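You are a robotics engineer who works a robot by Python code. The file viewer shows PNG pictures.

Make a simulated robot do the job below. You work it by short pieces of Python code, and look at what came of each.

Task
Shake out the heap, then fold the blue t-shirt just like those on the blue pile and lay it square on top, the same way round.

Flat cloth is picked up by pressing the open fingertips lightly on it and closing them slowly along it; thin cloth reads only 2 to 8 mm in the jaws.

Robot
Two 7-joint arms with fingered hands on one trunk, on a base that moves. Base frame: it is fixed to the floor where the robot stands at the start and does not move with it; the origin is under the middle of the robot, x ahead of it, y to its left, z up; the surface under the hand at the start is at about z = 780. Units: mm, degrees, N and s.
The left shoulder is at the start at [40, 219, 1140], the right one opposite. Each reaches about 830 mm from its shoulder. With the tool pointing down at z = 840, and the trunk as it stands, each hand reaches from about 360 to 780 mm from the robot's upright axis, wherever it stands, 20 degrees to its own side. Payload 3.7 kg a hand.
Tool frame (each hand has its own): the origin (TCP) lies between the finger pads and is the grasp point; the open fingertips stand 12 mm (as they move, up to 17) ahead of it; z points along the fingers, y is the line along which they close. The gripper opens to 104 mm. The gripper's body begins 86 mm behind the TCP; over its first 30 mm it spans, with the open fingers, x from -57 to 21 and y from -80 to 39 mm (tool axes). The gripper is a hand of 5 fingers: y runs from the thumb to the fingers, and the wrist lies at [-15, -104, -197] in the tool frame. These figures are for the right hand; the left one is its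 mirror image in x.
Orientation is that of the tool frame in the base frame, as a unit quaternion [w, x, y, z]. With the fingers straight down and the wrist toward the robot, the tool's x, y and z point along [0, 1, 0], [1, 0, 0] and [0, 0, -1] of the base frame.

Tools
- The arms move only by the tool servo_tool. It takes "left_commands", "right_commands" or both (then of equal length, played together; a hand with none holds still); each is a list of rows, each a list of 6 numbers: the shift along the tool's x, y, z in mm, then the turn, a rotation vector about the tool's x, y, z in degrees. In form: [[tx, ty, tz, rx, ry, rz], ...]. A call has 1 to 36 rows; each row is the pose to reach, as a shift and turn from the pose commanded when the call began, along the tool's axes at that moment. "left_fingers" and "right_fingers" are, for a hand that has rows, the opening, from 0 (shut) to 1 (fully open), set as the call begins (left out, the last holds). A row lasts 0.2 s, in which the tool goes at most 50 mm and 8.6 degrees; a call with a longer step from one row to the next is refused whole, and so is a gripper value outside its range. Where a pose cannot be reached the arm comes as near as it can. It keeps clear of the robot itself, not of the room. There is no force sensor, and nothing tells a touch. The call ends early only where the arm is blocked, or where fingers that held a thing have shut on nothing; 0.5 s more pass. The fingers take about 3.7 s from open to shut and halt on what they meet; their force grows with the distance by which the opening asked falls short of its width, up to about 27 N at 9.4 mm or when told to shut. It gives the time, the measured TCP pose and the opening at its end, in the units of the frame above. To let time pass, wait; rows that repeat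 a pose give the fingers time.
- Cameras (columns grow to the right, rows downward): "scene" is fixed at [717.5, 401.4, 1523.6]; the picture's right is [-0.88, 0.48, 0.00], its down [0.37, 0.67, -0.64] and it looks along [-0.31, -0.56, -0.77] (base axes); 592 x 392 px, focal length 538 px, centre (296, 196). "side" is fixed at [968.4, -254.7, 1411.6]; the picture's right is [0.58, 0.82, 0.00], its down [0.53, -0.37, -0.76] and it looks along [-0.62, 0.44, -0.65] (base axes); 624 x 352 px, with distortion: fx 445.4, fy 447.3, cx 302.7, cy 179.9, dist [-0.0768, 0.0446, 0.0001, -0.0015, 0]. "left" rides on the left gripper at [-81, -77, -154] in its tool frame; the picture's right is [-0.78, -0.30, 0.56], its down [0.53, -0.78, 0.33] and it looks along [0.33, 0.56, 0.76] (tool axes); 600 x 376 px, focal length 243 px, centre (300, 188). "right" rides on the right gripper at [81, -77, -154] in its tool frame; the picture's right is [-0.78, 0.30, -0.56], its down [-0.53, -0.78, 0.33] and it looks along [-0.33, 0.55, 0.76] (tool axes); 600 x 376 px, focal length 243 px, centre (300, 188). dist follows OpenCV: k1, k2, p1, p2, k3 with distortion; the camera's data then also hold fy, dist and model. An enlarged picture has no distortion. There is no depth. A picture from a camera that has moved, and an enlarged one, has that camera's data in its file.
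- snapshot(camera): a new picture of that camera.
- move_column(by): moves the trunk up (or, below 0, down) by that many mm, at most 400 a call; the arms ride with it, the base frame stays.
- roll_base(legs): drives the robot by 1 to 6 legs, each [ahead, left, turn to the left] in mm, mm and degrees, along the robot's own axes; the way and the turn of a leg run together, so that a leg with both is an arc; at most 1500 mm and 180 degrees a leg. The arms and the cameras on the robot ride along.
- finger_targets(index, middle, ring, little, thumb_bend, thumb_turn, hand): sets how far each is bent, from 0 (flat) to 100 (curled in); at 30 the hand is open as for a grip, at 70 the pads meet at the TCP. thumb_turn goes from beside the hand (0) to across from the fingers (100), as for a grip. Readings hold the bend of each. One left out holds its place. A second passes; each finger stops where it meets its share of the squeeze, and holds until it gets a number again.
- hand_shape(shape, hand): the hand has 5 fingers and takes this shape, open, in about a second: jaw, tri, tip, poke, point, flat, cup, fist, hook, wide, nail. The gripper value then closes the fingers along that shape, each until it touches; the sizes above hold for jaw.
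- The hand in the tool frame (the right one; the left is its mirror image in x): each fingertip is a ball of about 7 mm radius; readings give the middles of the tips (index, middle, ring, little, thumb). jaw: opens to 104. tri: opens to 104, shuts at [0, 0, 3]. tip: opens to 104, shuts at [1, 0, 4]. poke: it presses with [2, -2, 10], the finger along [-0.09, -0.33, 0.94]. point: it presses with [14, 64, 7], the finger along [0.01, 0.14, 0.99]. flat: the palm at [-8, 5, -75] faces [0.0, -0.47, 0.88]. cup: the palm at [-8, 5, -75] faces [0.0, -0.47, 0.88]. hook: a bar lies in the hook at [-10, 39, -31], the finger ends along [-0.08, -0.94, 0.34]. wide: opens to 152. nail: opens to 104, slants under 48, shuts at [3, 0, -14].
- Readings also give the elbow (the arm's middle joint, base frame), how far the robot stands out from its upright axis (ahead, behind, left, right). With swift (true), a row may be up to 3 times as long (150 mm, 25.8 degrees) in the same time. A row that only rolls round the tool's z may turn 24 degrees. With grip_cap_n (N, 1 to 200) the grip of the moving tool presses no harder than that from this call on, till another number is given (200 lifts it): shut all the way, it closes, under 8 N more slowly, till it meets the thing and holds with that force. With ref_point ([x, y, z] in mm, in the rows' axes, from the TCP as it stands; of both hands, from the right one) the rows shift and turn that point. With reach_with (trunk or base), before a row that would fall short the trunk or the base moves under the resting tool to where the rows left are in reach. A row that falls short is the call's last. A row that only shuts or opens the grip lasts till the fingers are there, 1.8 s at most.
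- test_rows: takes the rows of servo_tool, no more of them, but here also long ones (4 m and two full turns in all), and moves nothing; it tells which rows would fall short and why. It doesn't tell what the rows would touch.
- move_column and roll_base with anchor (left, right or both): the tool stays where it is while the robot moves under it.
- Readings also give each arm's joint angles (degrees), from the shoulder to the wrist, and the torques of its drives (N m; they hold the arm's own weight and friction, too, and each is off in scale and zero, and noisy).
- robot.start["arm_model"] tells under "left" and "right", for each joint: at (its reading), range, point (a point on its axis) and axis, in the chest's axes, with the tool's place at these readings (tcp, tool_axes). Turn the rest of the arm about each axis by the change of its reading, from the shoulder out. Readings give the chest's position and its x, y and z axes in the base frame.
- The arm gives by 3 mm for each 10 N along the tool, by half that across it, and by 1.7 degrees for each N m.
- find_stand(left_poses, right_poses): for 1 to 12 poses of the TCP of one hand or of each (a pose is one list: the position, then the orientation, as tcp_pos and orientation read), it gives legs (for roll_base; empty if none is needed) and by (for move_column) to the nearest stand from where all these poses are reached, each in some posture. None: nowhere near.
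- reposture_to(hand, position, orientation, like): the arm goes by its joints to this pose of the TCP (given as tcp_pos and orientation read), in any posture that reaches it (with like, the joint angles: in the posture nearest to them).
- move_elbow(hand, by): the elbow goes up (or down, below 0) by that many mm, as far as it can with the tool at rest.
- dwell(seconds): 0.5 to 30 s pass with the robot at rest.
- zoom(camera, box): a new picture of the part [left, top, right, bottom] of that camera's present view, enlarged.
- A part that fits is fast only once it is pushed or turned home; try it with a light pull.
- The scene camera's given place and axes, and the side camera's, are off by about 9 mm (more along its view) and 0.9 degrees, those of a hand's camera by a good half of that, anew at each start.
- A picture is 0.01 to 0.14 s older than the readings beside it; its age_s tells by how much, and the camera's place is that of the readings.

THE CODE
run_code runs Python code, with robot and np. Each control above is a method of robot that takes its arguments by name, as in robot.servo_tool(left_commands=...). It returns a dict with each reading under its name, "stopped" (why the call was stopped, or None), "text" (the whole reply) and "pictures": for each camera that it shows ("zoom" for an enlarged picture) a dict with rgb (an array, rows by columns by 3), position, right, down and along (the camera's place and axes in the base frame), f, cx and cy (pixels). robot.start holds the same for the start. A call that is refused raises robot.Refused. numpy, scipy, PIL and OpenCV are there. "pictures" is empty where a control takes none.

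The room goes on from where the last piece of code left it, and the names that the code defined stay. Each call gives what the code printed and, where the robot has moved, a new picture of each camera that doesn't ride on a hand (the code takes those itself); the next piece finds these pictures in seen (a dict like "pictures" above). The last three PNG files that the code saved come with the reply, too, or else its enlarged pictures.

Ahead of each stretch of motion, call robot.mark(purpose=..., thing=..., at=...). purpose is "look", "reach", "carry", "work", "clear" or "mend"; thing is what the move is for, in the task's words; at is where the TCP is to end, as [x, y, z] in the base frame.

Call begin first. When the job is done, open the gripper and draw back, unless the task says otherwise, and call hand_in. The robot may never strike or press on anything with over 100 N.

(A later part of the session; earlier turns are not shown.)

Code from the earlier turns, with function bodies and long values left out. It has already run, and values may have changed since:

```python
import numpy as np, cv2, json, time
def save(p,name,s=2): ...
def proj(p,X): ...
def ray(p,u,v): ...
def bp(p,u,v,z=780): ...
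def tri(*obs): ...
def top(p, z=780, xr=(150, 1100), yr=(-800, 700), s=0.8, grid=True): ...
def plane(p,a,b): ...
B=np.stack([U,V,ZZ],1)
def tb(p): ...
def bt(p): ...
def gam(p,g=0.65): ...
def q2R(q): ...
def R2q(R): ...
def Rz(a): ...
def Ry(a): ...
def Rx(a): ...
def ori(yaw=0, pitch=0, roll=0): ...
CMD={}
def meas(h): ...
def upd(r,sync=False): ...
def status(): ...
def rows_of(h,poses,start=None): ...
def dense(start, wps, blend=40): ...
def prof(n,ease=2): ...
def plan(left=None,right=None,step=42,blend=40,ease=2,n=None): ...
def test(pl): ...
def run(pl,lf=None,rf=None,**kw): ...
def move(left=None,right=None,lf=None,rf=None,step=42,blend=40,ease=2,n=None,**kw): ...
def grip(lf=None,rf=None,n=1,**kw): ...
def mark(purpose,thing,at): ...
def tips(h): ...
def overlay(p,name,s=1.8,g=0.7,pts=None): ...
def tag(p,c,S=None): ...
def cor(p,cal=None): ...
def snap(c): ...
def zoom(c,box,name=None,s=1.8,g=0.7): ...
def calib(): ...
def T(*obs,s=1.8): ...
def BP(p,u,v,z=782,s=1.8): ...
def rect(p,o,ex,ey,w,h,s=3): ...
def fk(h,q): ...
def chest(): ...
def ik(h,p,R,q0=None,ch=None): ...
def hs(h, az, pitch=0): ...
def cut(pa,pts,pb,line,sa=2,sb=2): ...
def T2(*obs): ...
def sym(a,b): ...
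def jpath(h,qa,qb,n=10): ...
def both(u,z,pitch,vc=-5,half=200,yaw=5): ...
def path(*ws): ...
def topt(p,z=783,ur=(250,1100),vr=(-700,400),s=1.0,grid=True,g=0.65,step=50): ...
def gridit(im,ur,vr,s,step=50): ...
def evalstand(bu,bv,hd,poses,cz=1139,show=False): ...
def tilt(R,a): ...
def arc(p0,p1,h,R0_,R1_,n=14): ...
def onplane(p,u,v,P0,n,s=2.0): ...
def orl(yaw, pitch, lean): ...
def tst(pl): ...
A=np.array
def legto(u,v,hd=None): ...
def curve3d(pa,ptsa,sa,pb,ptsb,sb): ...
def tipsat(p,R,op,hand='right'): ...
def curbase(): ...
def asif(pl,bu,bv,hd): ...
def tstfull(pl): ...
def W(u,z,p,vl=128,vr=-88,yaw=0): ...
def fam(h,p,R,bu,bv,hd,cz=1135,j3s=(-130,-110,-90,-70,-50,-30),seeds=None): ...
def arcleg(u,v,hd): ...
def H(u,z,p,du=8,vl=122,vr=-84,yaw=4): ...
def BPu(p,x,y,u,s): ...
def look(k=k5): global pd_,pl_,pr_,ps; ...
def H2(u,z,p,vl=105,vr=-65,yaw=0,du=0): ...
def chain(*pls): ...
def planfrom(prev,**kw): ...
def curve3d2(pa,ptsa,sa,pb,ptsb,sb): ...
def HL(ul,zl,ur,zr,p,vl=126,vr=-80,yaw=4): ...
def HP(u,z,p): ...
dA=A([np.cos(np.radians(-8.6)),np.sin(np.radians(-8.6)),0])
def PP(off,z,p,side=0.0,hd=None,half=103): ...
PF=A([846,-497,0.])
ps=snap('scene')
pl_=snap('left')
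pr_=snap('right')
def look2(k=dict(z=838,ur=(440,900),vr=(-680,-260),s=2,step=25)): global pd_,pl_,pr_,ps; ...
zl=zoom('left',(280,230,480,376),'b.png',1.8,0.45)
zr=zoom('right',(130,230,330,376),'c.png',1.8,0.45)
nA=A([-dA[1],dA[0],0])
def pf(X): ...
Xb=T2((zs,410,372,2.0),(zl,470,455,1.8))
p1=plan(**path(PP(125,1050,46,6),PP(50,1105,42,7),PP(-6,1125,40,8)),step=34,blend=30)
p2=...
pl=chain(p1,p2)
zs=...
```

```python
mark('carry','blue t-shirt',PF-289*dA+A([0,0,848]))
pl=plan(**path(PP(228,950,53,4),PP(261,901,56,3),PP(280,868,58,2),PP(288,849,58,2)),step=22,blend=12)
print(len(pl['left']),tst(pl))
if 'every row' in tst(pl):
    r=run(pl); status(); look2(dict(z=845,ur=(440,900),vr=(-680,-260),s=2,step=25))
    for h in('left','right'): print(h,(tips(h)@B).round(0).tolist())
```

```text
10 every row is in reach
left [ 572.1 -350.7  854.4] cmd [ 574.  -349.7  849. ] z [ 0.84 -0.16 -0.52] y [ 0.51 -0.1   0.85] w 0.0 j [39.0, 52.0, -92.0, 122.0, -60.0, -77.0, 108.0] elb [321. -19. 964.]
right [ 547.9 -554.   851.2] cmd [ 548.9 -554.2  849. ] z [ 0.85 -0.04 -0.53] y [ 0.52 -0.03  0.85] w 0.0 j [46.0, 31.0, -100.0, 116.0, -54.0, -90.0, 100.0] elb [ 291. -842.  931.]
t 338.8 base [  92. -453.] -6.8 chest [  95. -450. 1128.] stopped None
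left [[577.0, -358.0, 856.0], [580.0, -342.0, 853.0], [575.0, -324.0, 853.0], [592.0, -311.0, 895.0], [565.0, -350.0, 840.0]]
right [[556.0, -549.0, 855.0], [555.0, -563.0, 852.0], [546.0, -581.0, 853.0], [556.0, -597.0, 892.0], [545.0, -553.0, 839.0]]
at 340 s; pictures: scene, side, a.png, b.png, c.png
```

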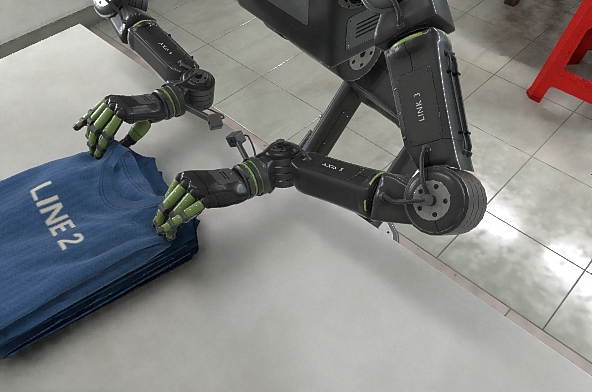

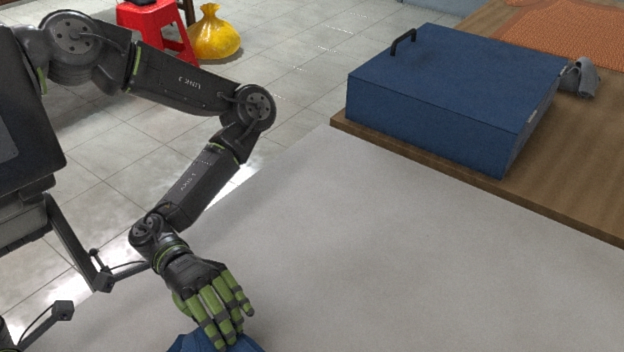

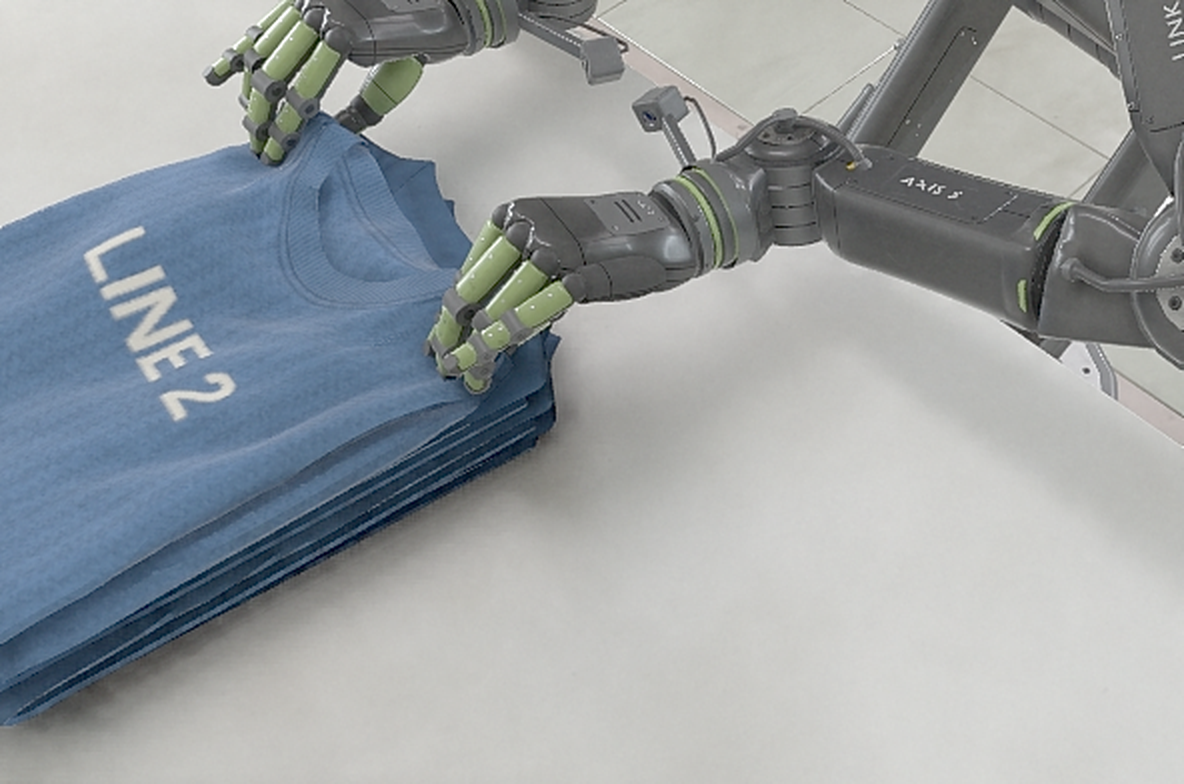

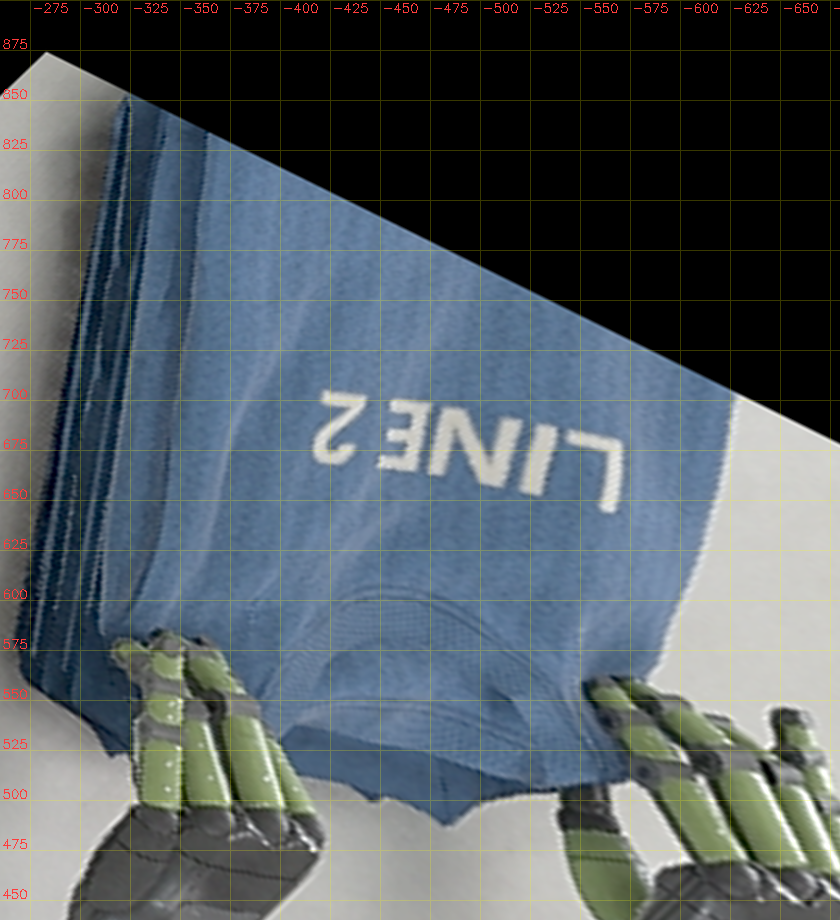

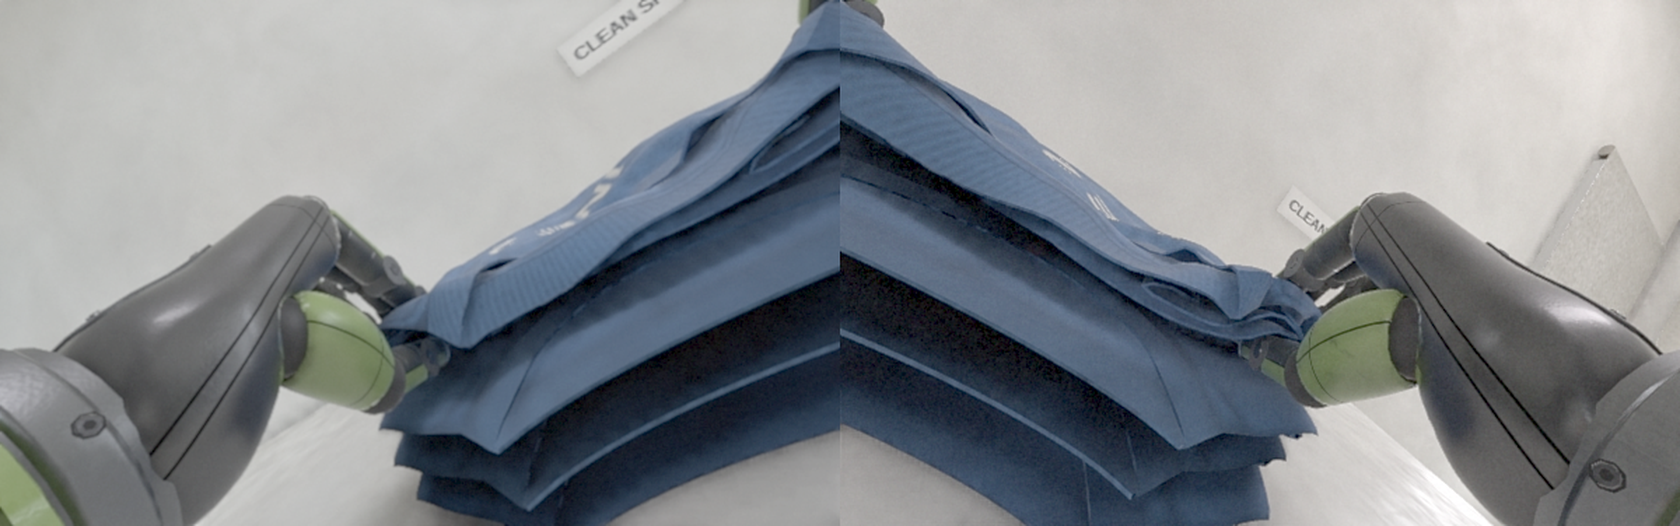

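```python
print('my L tip',pf(T2((pl_,462,345,1.4),(pr_,838-840+8,2,1.4))) if False else '')
zs=zoom('scene',(60,110,230,260),'a.png',2.0,0.55)
p1=plan(**path(PP(293,856,58,2)),n=2)
p2=planfrom(p1,**path(PP(293,867,58,2)),n=5,ease=1)
p3=planfrom(p2,**path(PP(346,874,56,2,half=107),PP(352,925,46,2,half=140),PP(325,1030,24,2,half=175)),step=26,blend=18)
pl=chain(p1,p2,p3); print(len(pl['left']),tstfull(pl).split('\n')[:3])
print('pile tips',pf(T2((pl_,498,452,1.4),(ps,191.5,206,1))),pf(T2((pr_,1183-840,448,1.4),(ps,153,157.5,1))))
```

```text
my L tip 
19 ['left hand would fall short: row 12, 13, 14, 15, 16, 17, 18, 19 (row 12: joint 4 at its end (1 is at the shoulder); short by 10.0 mm and 2.0 degrees; the last pose is in reach with the trunk moved by -50.0 mm; with reach_with the robot looks for a place from which the rows are in reach)', 'right hand would fall short: row 13, 14, 15, 16, 17, 18, 19 (row 13: joint 4 at its end (1 is at the shoulder); short by 7.0 mm and 1.0 degrees; the last pose is in reach with the trunk moved by -50.0 mm; with reach_with the robot looks for a place from which the rows are in reach)', 'left fingertips at the last pose, as now bent (base frame): [[607.0, -107.0, 1029.0], [605.0, -92.0, 1026.0], [596.0, -75.0, 1031.0], [628.0, -56.0, 1058.0], [588.0, -104.0, 1022.0]]']
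[ 498.9 -369.4  814.3] [[0.9, -2.2], [0.6, 0.3]]
[ 475.2 -512.8  815.7] [[-0.5, 0.2], [-0.0, -0.1]]
pile tips [362.3  74.2 814.3] [364.3 -71.1 815.7]
at 343 s; pictures: scene, side, a.png
```

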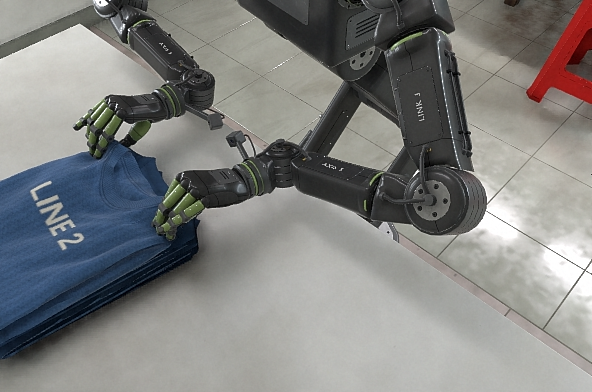

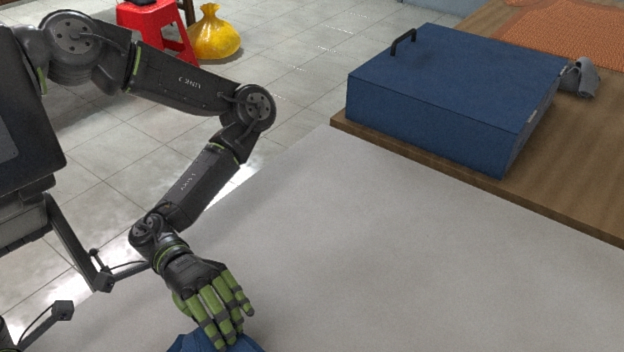

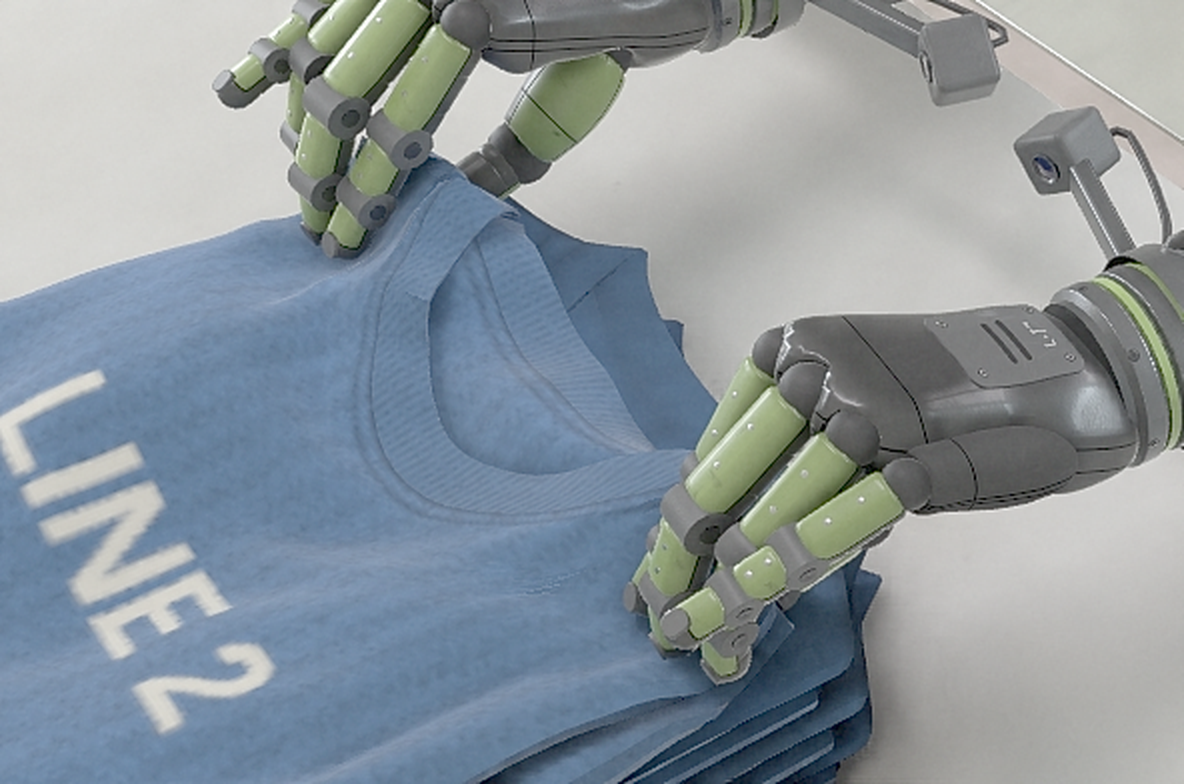

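```python
print('my R tip',pf(T2((zs,517,215,2.0),(pr_,1238-840,316,1.4))))
mark('carry','blue t-shirt',PF-295*dA+A([0,0,856]))
p1=plan(**path(PP(295,856,58,3)),n=2)
p2=planfrom(p1,**path(PP(296,868,58,3)),n=5,ease=1)
p3=planfrom(p2,**path(PP(343,871,57,3,half=106)),n=5)
print(tst(chain(p1,p2,p3)))
if 'every row' in tst(chain(p1,p2,p3)):
    r=run(p1)
    mark('clear','blue t-shirt',PF-343*dA+A([0,0,871]))
    r=run(chain(p2,p3),0.26,0.26)
    status(); look2(dict(z=850,ur=(440,900),vr=(-680,-260),s=2,step=25))
    for h in('left','right'): print(h,(tips(h)@B).round(0).tolist())
```

```text
[ 509.6 -519.9  852.3] [[-0.3, -0.9], [-1.2, 0.3]]
my R tip [329.2 -73.  852.3]
every row is in reach
left [ 518.3 -337.8  871.8] cmd [ 520.1 -337.5  871. ] z [ 0.82 -0.16 -0.54] y [ 0.53 -0.1   0.84] w 28.5 j [35.0, 56.0, -94.0, 133.0, -64.0, -82.0, 104.0] elb [300.   0. 972.]
right [ 493.6 -547.8  872. ] cmd [ 494.3 -547.9  871. ] z [ 0.84 -0.05 -0.54] y [ 0.54 -0.03  0.84] w 26.0 j [43.0, 32.0, -102.0, 126.0, -58.0, -97.0, 92.0] elb [ 279. -843.  923.]
t 347.2 base [  92. -453.] -6.8 chest [  96. -450. 1130.] stopped None
left [[531.0, -347.0, 887.0], [535.0, -330.0, 887.0], [535.0, -313.0, 889.0], [529.0, -296.0, 898.0], [509.0, -336.0, 852.0]]
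right [[509.0, -543.0, 888.0], [508.0, -559.0, 888.0], [504.0, -577.0, 890.0], [494.0, -591.0, 898.0], [484.0, -548.0, 852.0]]
at 347 s; pictures: scene, side, a.png, b.png, c.png
```

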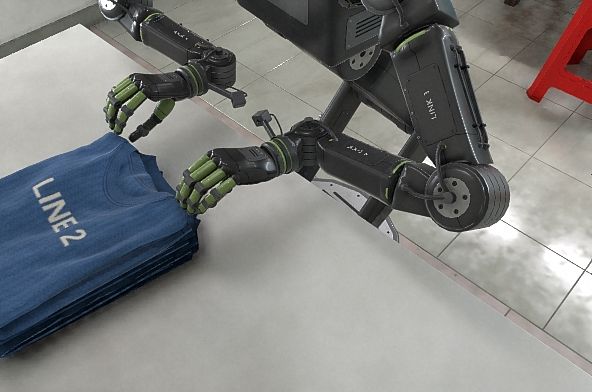

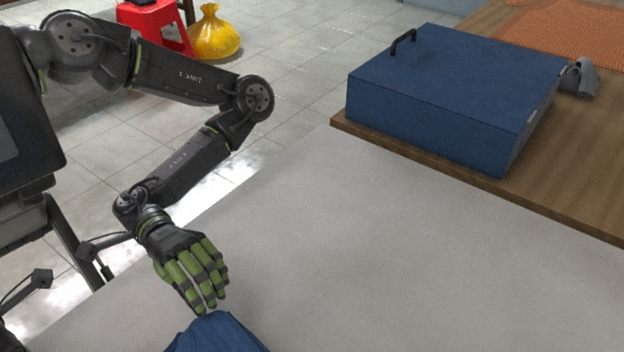

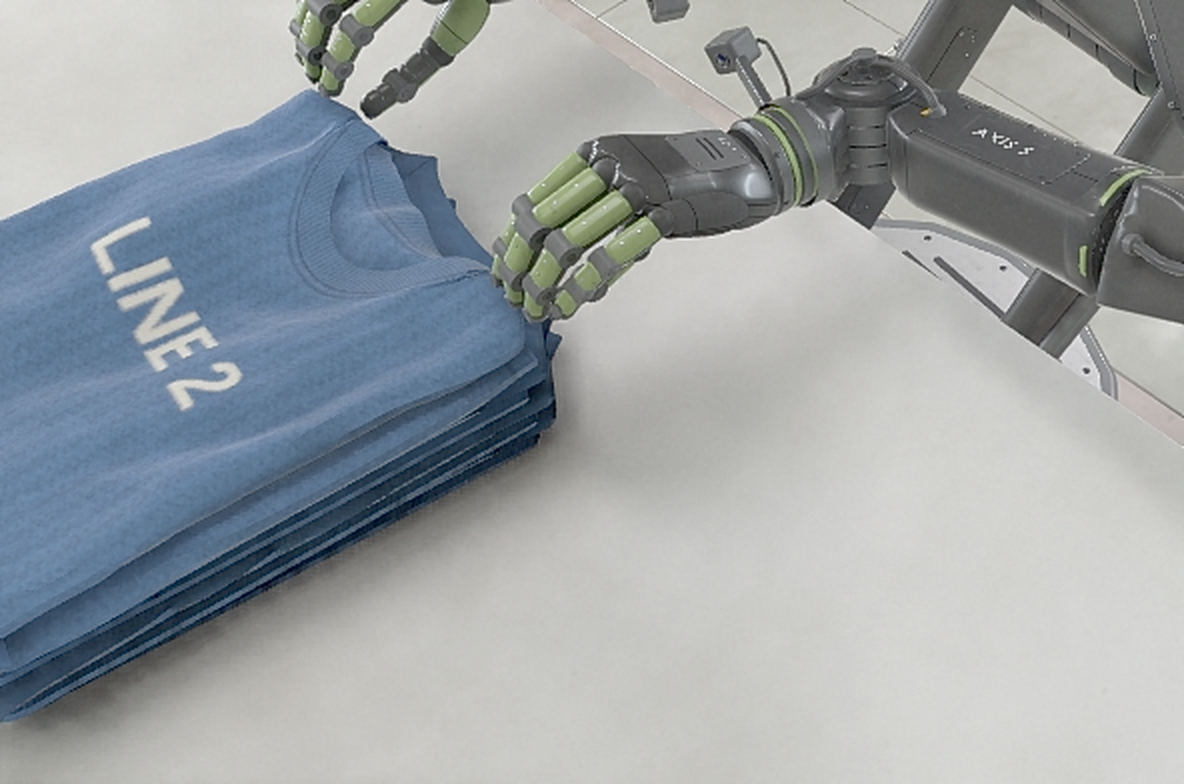

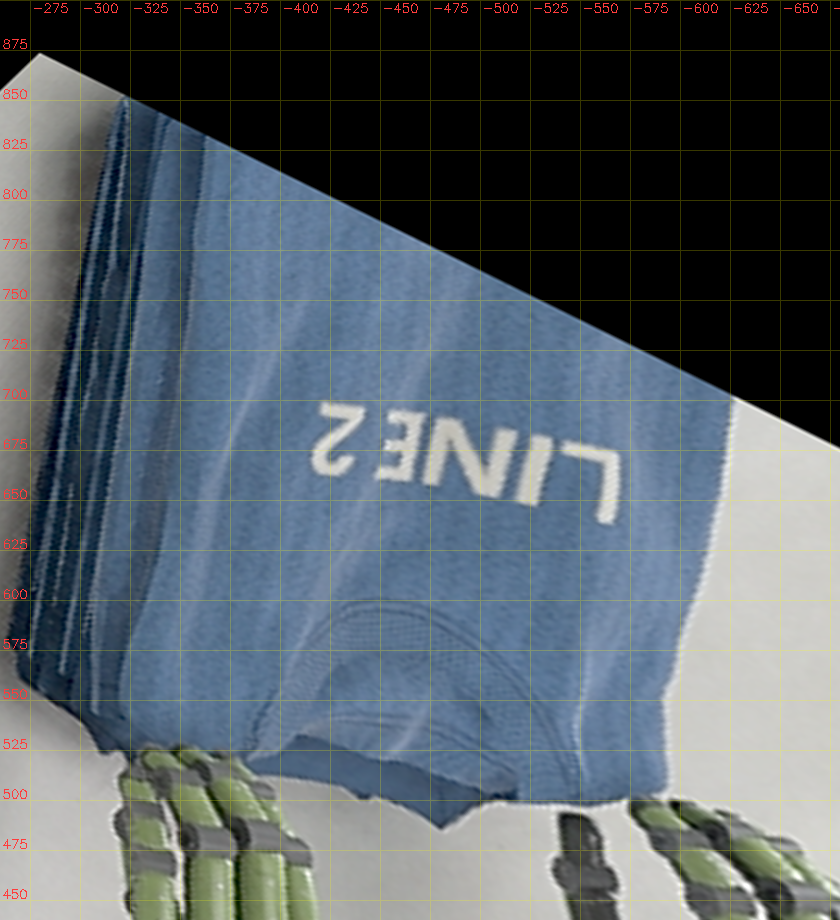

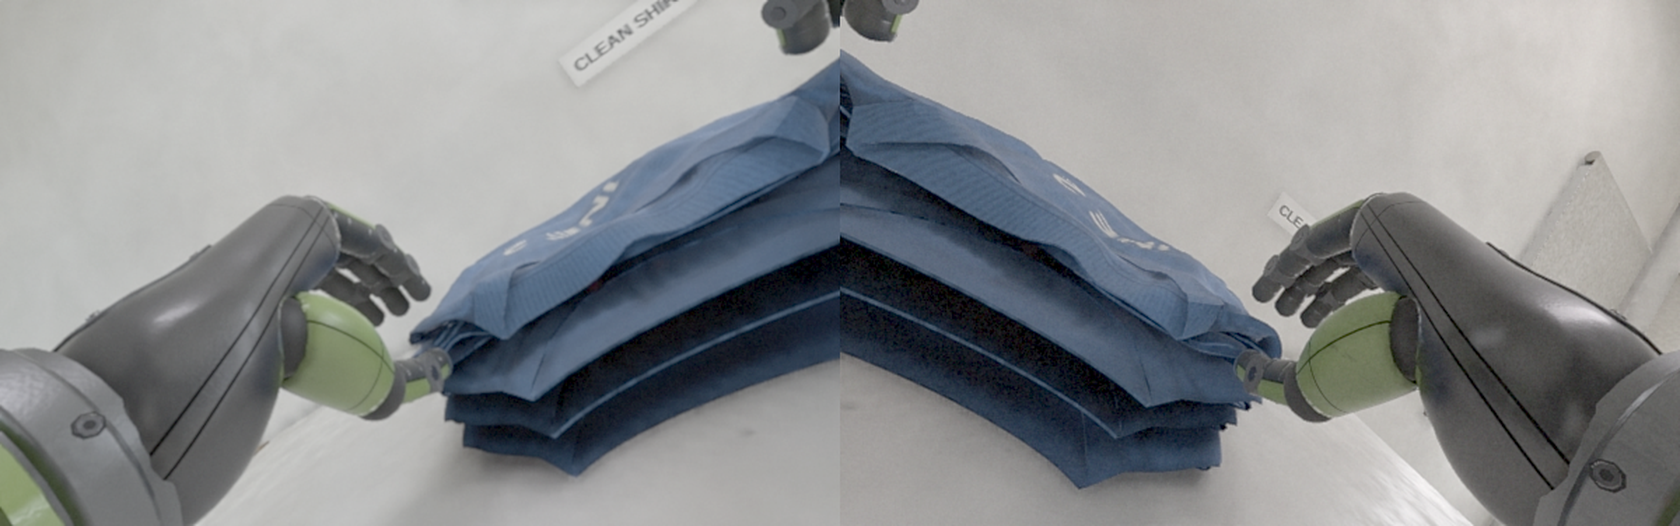

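```python
mark('clear','blue t-shirt',PF-523*dA+A([0,0,871]))
r=robot.roll_base(legs=[[-180,0,0]]); upd(r,True); status()
mark('clear','blue t-shirt',PF-420*dA+A([0,0,1090]))
pl=plan(**path(PP(455,960,40,3,half=130),PP(420,1090,20,3,half=165)),step=42,blend=50)
print(tst(pl))
if 'every row' in tst(pl):
    r=run(pl,0.8,0.8); status(); look2(dict(z=850,ur=(440,900),vr=(-680,-260),s=2,step=25))
    kk=dict(z=850,ur=(440,920),vr=(-680,-260),s=1.6,step=25)
    save(np.hstack([topt(pl_,**kk),topt(pr_,**kk)]),'b.png',1.0)
```

```text
left [ 339.4 -316.8  872.2] cmd [ 339.4 -316.8  872.2] z [ 0.82 -0.16 -0.55] y [ 0.54 -0.1   0.84] w 28.5 j [36.0, 56.0, -94.0, 133.0, -63.0, -82.0, 103.0] elb [122.  21. 972.]
right [ 315.1 -526.3  872.2] cmd [ 315.1 -526.3  872.2] z [ 0.84 -0.05 -0.54] y [ 0.54 -0.03  0.84] w 26.0 j [43.0, 32.0, -102.0, 126.0, -58.0, -97.0, 92.0] elb [ 100. -822.  923.]
t 349.2 base [ -83. -427.] -6.9 chest [ -83. -429. 1130.] stopped None
every row is in reach
left [ 452.  -267.6 1089.9] cmd [ 451.2 -267.4 1090. ] z [ 0.34 -0.06 -0.94] y [ 0.92 -0.18  0.34] w 82.0 j [89.0, 61.0, -65.0, 123.0, 55.0, -78.0, 56.0] elb [ 183.   30. 1136.]
right [ 411.6 -595.7 1089.2] cmd [ 411. -595. 1090.] z [ 0.34 -0.02 -0.94] y [ 0.94 -0.05  0.34] w 84.5 j [81.0, 35.0, -56.0, 121.0, 42.0, -99.0, 62.0] elb [ 176. -850. 1098.]
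t 351.9 base [ -83. -427.] -6.9 chest [ -81. -429. 1130.] stopped None
at 352 s; pictures: scene, side, a.png, c.png, b.png
```

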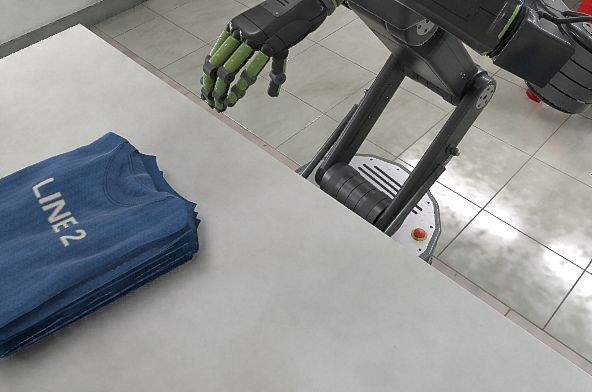

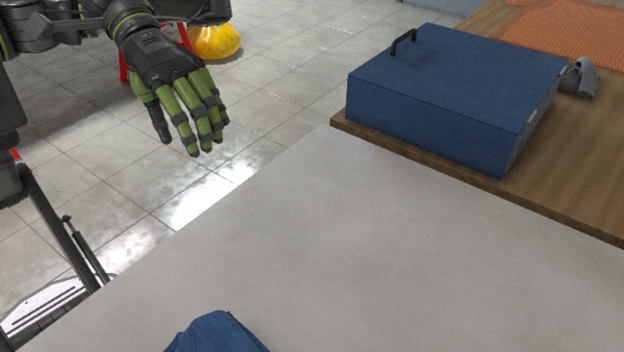

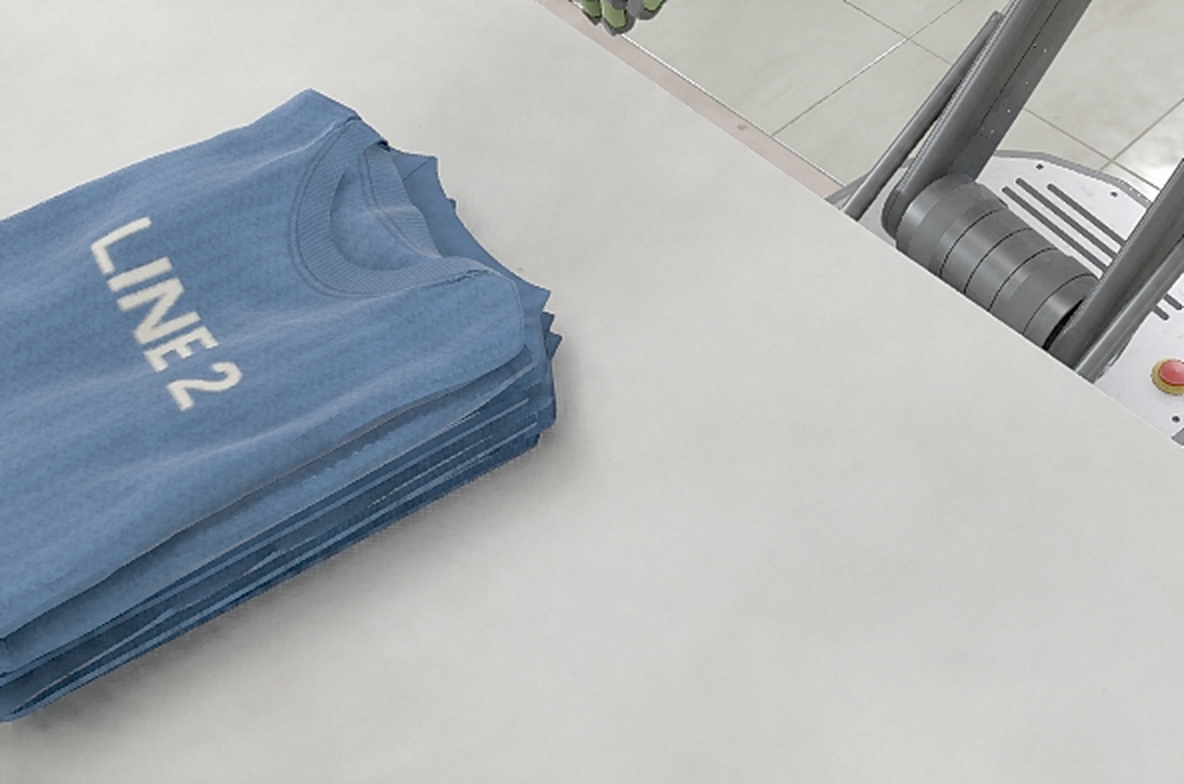

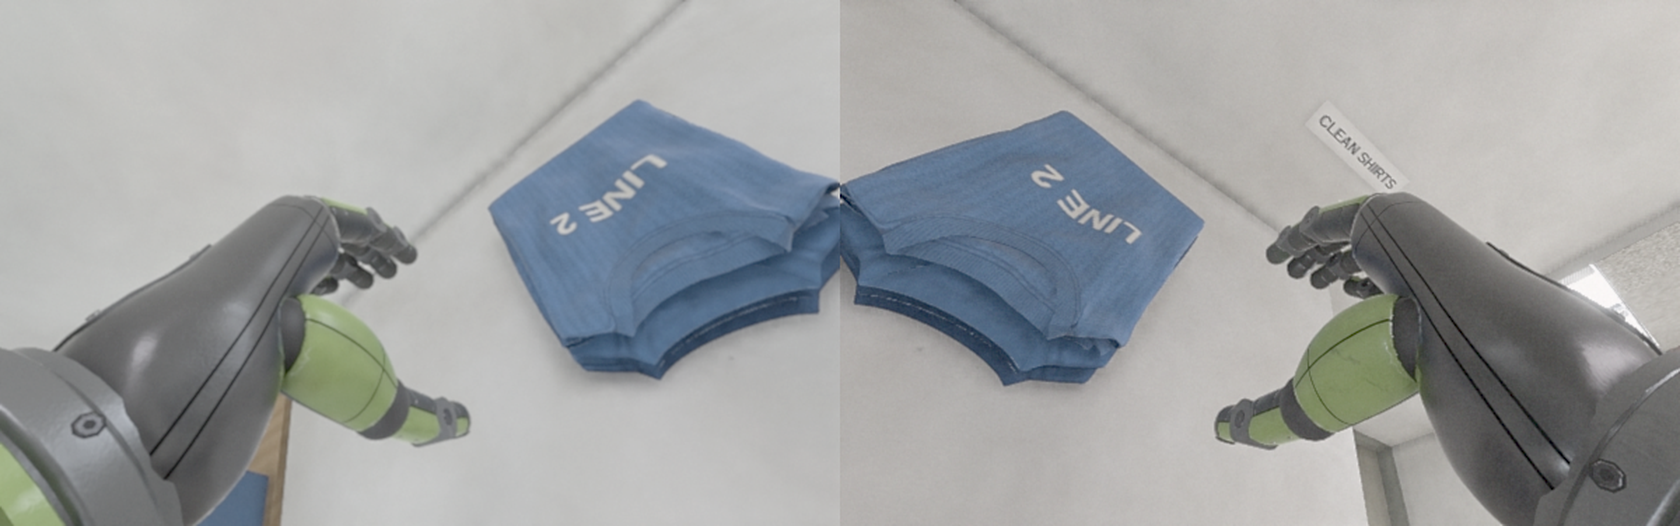

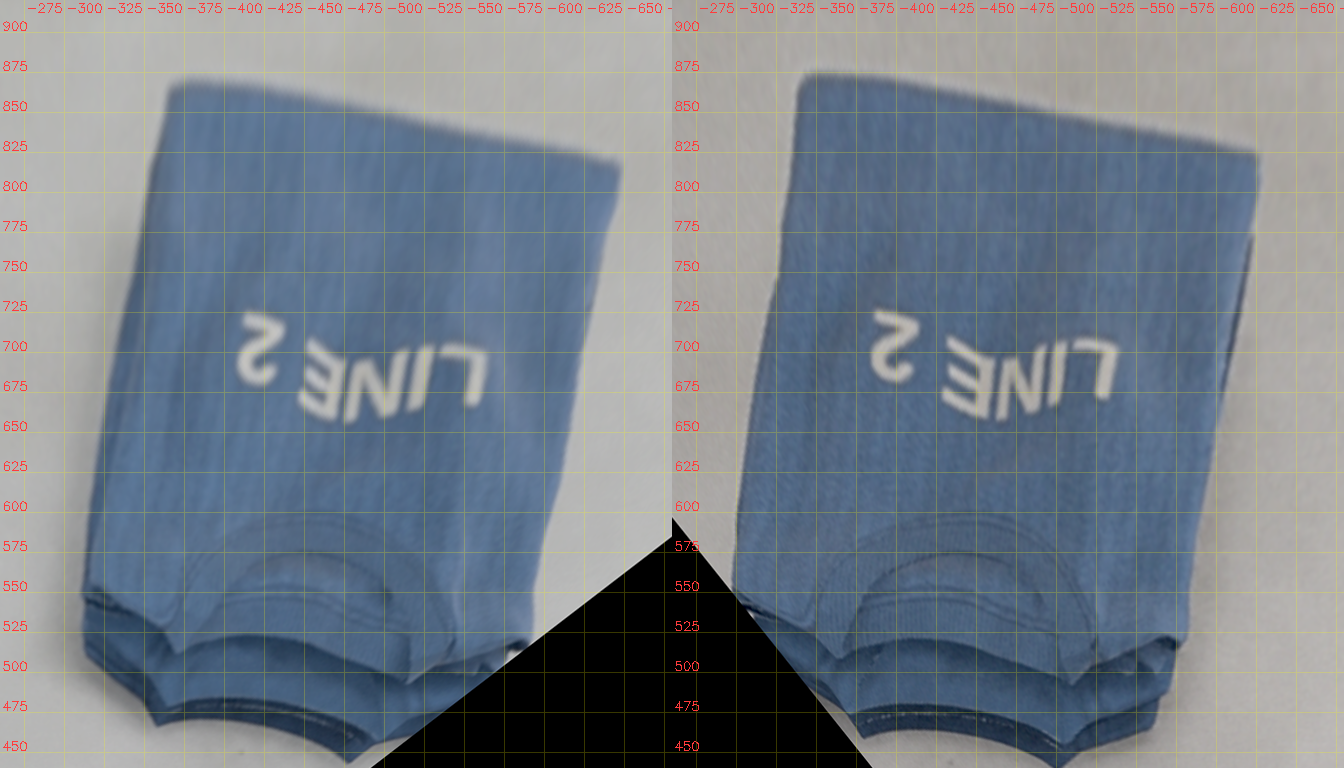

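```python
zl=zoom('left',(335,55,600,285),'a.png',1.8,0.6); zr=zoom('right',(0,65,275,290),'b.png',1.8,0.6)
zs=zoom('scene',(0,110,260,380),'c.png',1.8,0.6)
for nm,a,b in[('far L',(489,208),(1064-840,111)),('far R',(640,100),(1204-840,221)),('collar L',(632,337),(888-840,253)),('collar R',(790,251),(1049-840,338)),('2 corner',(551,220),(1047-840,165))]:
    print(nm,end=' '); X=T2((pl_,*a,1.4),(pr_,*b,1.4)); print('    pile frame',pf(X))
print('pile collar L',pf(T2((pl_,660,367,1.4),(ps,191.5,205,1))))
```

```text
far L [ 795.7 -362.4  893.1] [[-0.2, -0.3], [-0.2, 0.3]]
    pile frame [ 69.8 125.5 893.1]
far R [ 756.2 -611.4  891.5] [[-0.8, -1.3], [-0.8, 1.0]]
    pile frame [  71.7 -126.5  891.5]
collar L [ 504.8 -367.9  859.4] [[0.7, 0.9], [1.1, -0.9]]
    pile frame [356.7  76.6 859.4]
collar R [ 488.9 -510.4  858.3] [[-0.4, -0.4], [-0.2, 0.3]]
    pile frame [351.  -66.6 858.3]
2 corner [ 670.6 -403.7  895.7] [[0.4, 0.5], [0.5, -0.5]]
    pile frame [187.4  66.  895.7]
[ 494.3 -373.6  808.9] [[0.2, -2.0], [1.6, 0.5]]
pile collar L [366.2  69.4 808.9]
at 352 s; pictures: a.png, b.png, c.png
```

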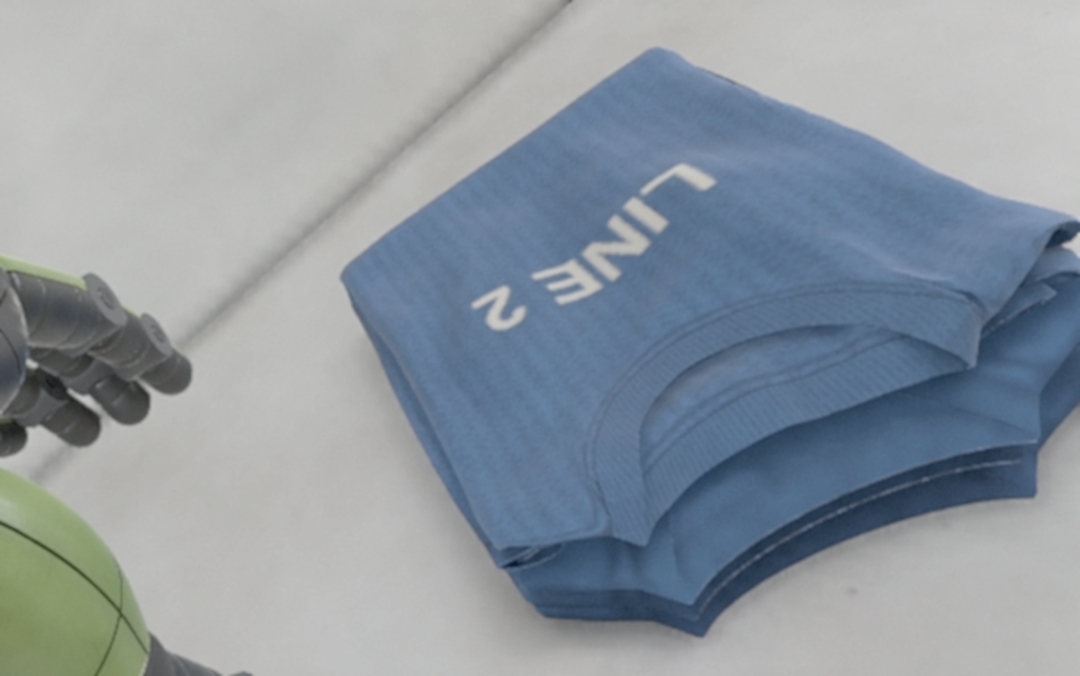

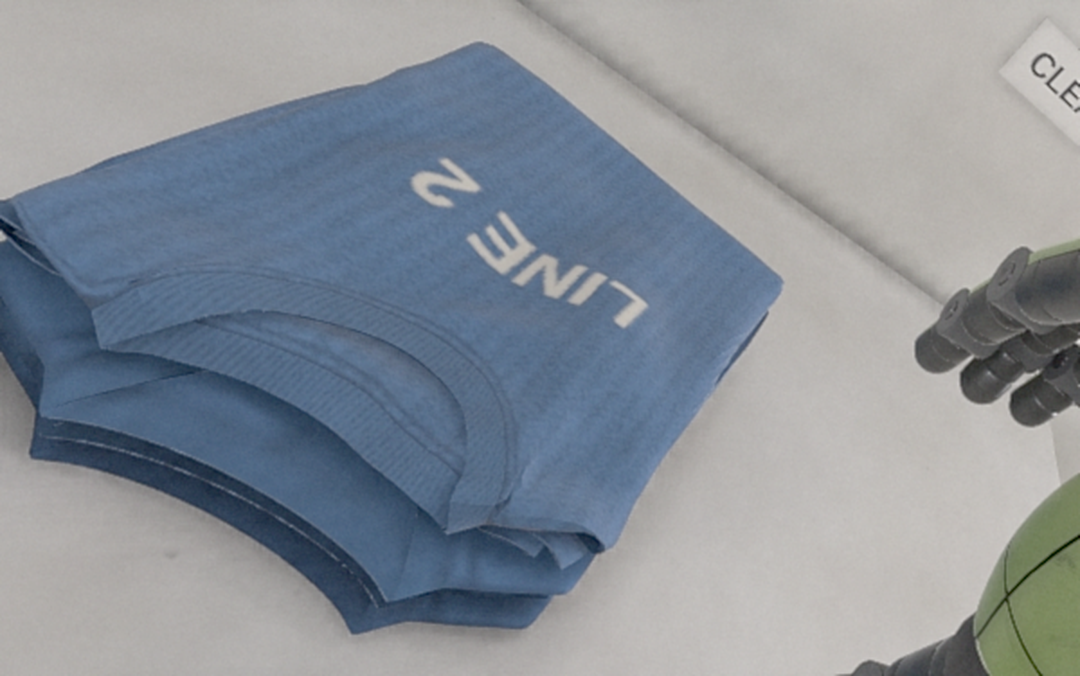

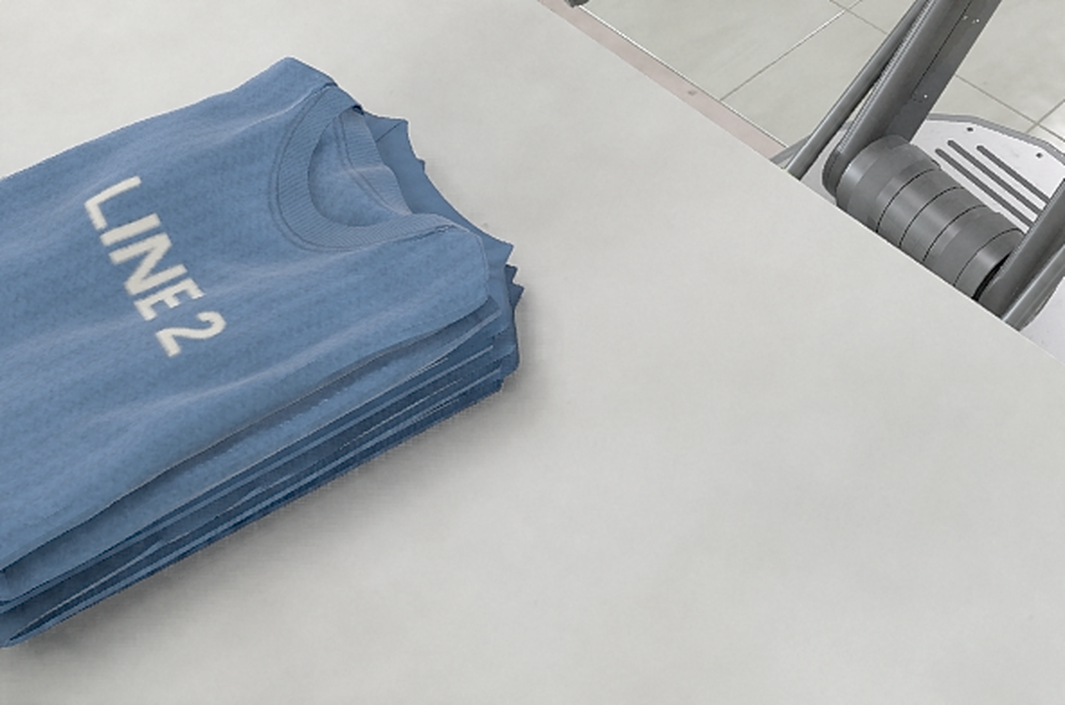

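```python
for nm,a,b,c in[('2 corner',(172,356),(472,305),(446,158)),('L corner',(85,205),(688,163),(625,328)),('collar R',(361,110),(975,368),(447,533)),('shoulder L',(485,305),(500,548),(8,203))]:
    print(nm); X=T2((zs,*a,1.8),(zl,*b,1.8)); Y=T2((zs,*a,1.8),(zr,*c,1.8)); print('    pile frame',pf(X),pf(Y))
for z in(850,860,870):
    print(z,'far L',pf(BP(zl,341,275,z,1.8)),pf(BP(zr,480,42,z,1.8)),'far R',pf(BP(zl,657,47,z,1.8)),pf(BP(zr,783,280,z,1.8)))
z3=zoom('scene',(0,290,80,375),'a.png',2.0,0.5)
print(pf(BP(z3,5,392,835,2.0)))
```

```text
2 corner
[ 701.  -407.4  866.3] [[-1.5, -0.9], [-0.2, 1.4]]
[ 700.5 -397.3  872.8] [[2.1, 0.7], [2.2, -0.4]]
    pile frame [156.7  66.9 866.3] [158.8  76.8 872.8]
L corner
[ 677.3 -552.6  864.3] [[-1.3, -1.1], [-0.4, 1.8]]
[ 672.2 -540.3  860.8] [[9.4, 4.2], [9.0, -2.9]]
    pile frame [158.5 -80.2 864.3] [165.3 -68.8 860.8]
collar R
[ 496.7 -519.3  840.1] [[0.2, 0.2], [0.1, -0.4]]
[ 497.7 -512.   845.1] [[2.1, 0.6], [3.4, -1.3]]
    pile frame [342.  -74.3 840.1] [342.1 -66.9 845.1]
shoulder L
[ 550.3 -316.1  854.9] [[-2.3, -0.8], [-0.5, 2.7]]
[ 548.2 -306.9  859.5] [[3.9, 0.1], [8.4, -0.5]]
    pile frame [319.4 134.7 854.9] [322.9 143.4 859.5]
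850 far L [  3.7 130.9 850. ] [  2.6 157.4 850. ] far R [  11.2 -153.7  850. ] [   2.9 -132.4  850. ]
860 far L [ 19.  129.8 860. ] [ 17.9 150.3 860. ] far R [  26.3 -146.7  860. ] [  18.2 -131.3  860. ]
870 far L [ 34.3 128.7 870. ] [ 33.2 143.2 870. ] far R [  41.3 -139.8  870. ] [  33.5 -130.2  870. ]
[ 29.6 127.2 835. ]
at 352 s; pictures: a.png
```

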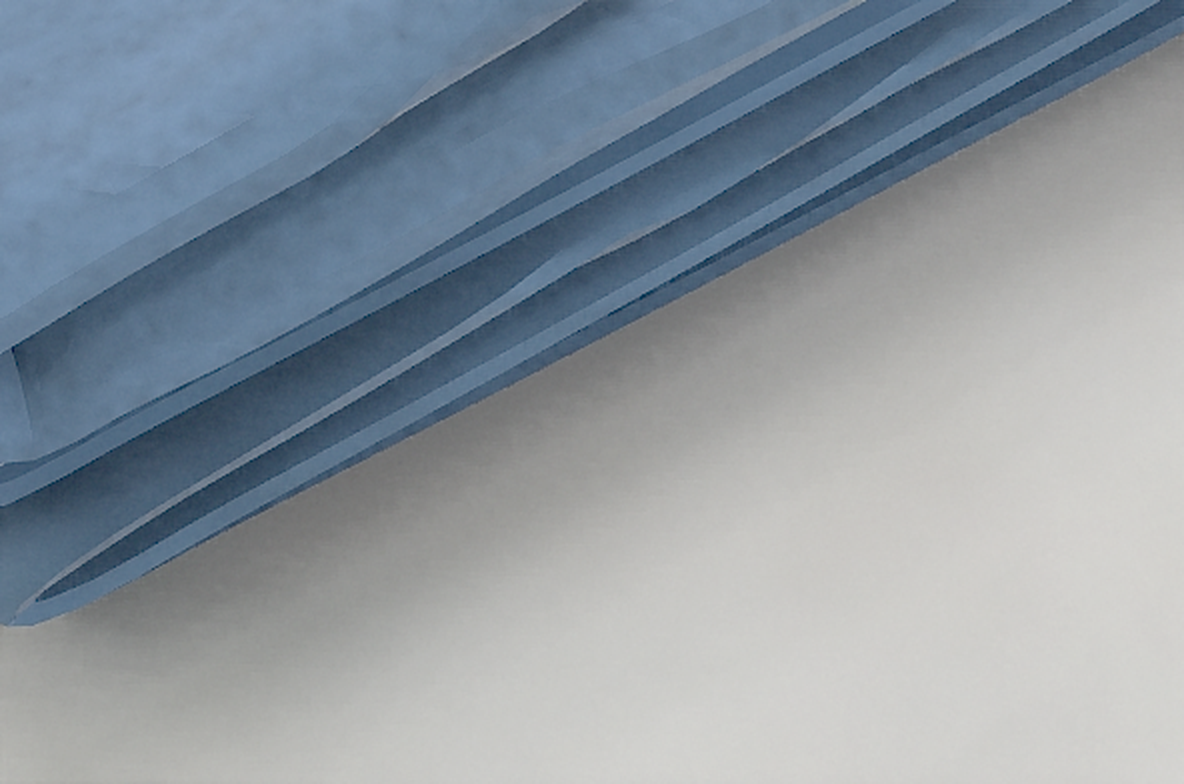

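Request:
hand_in()

```text
Handed in.
```

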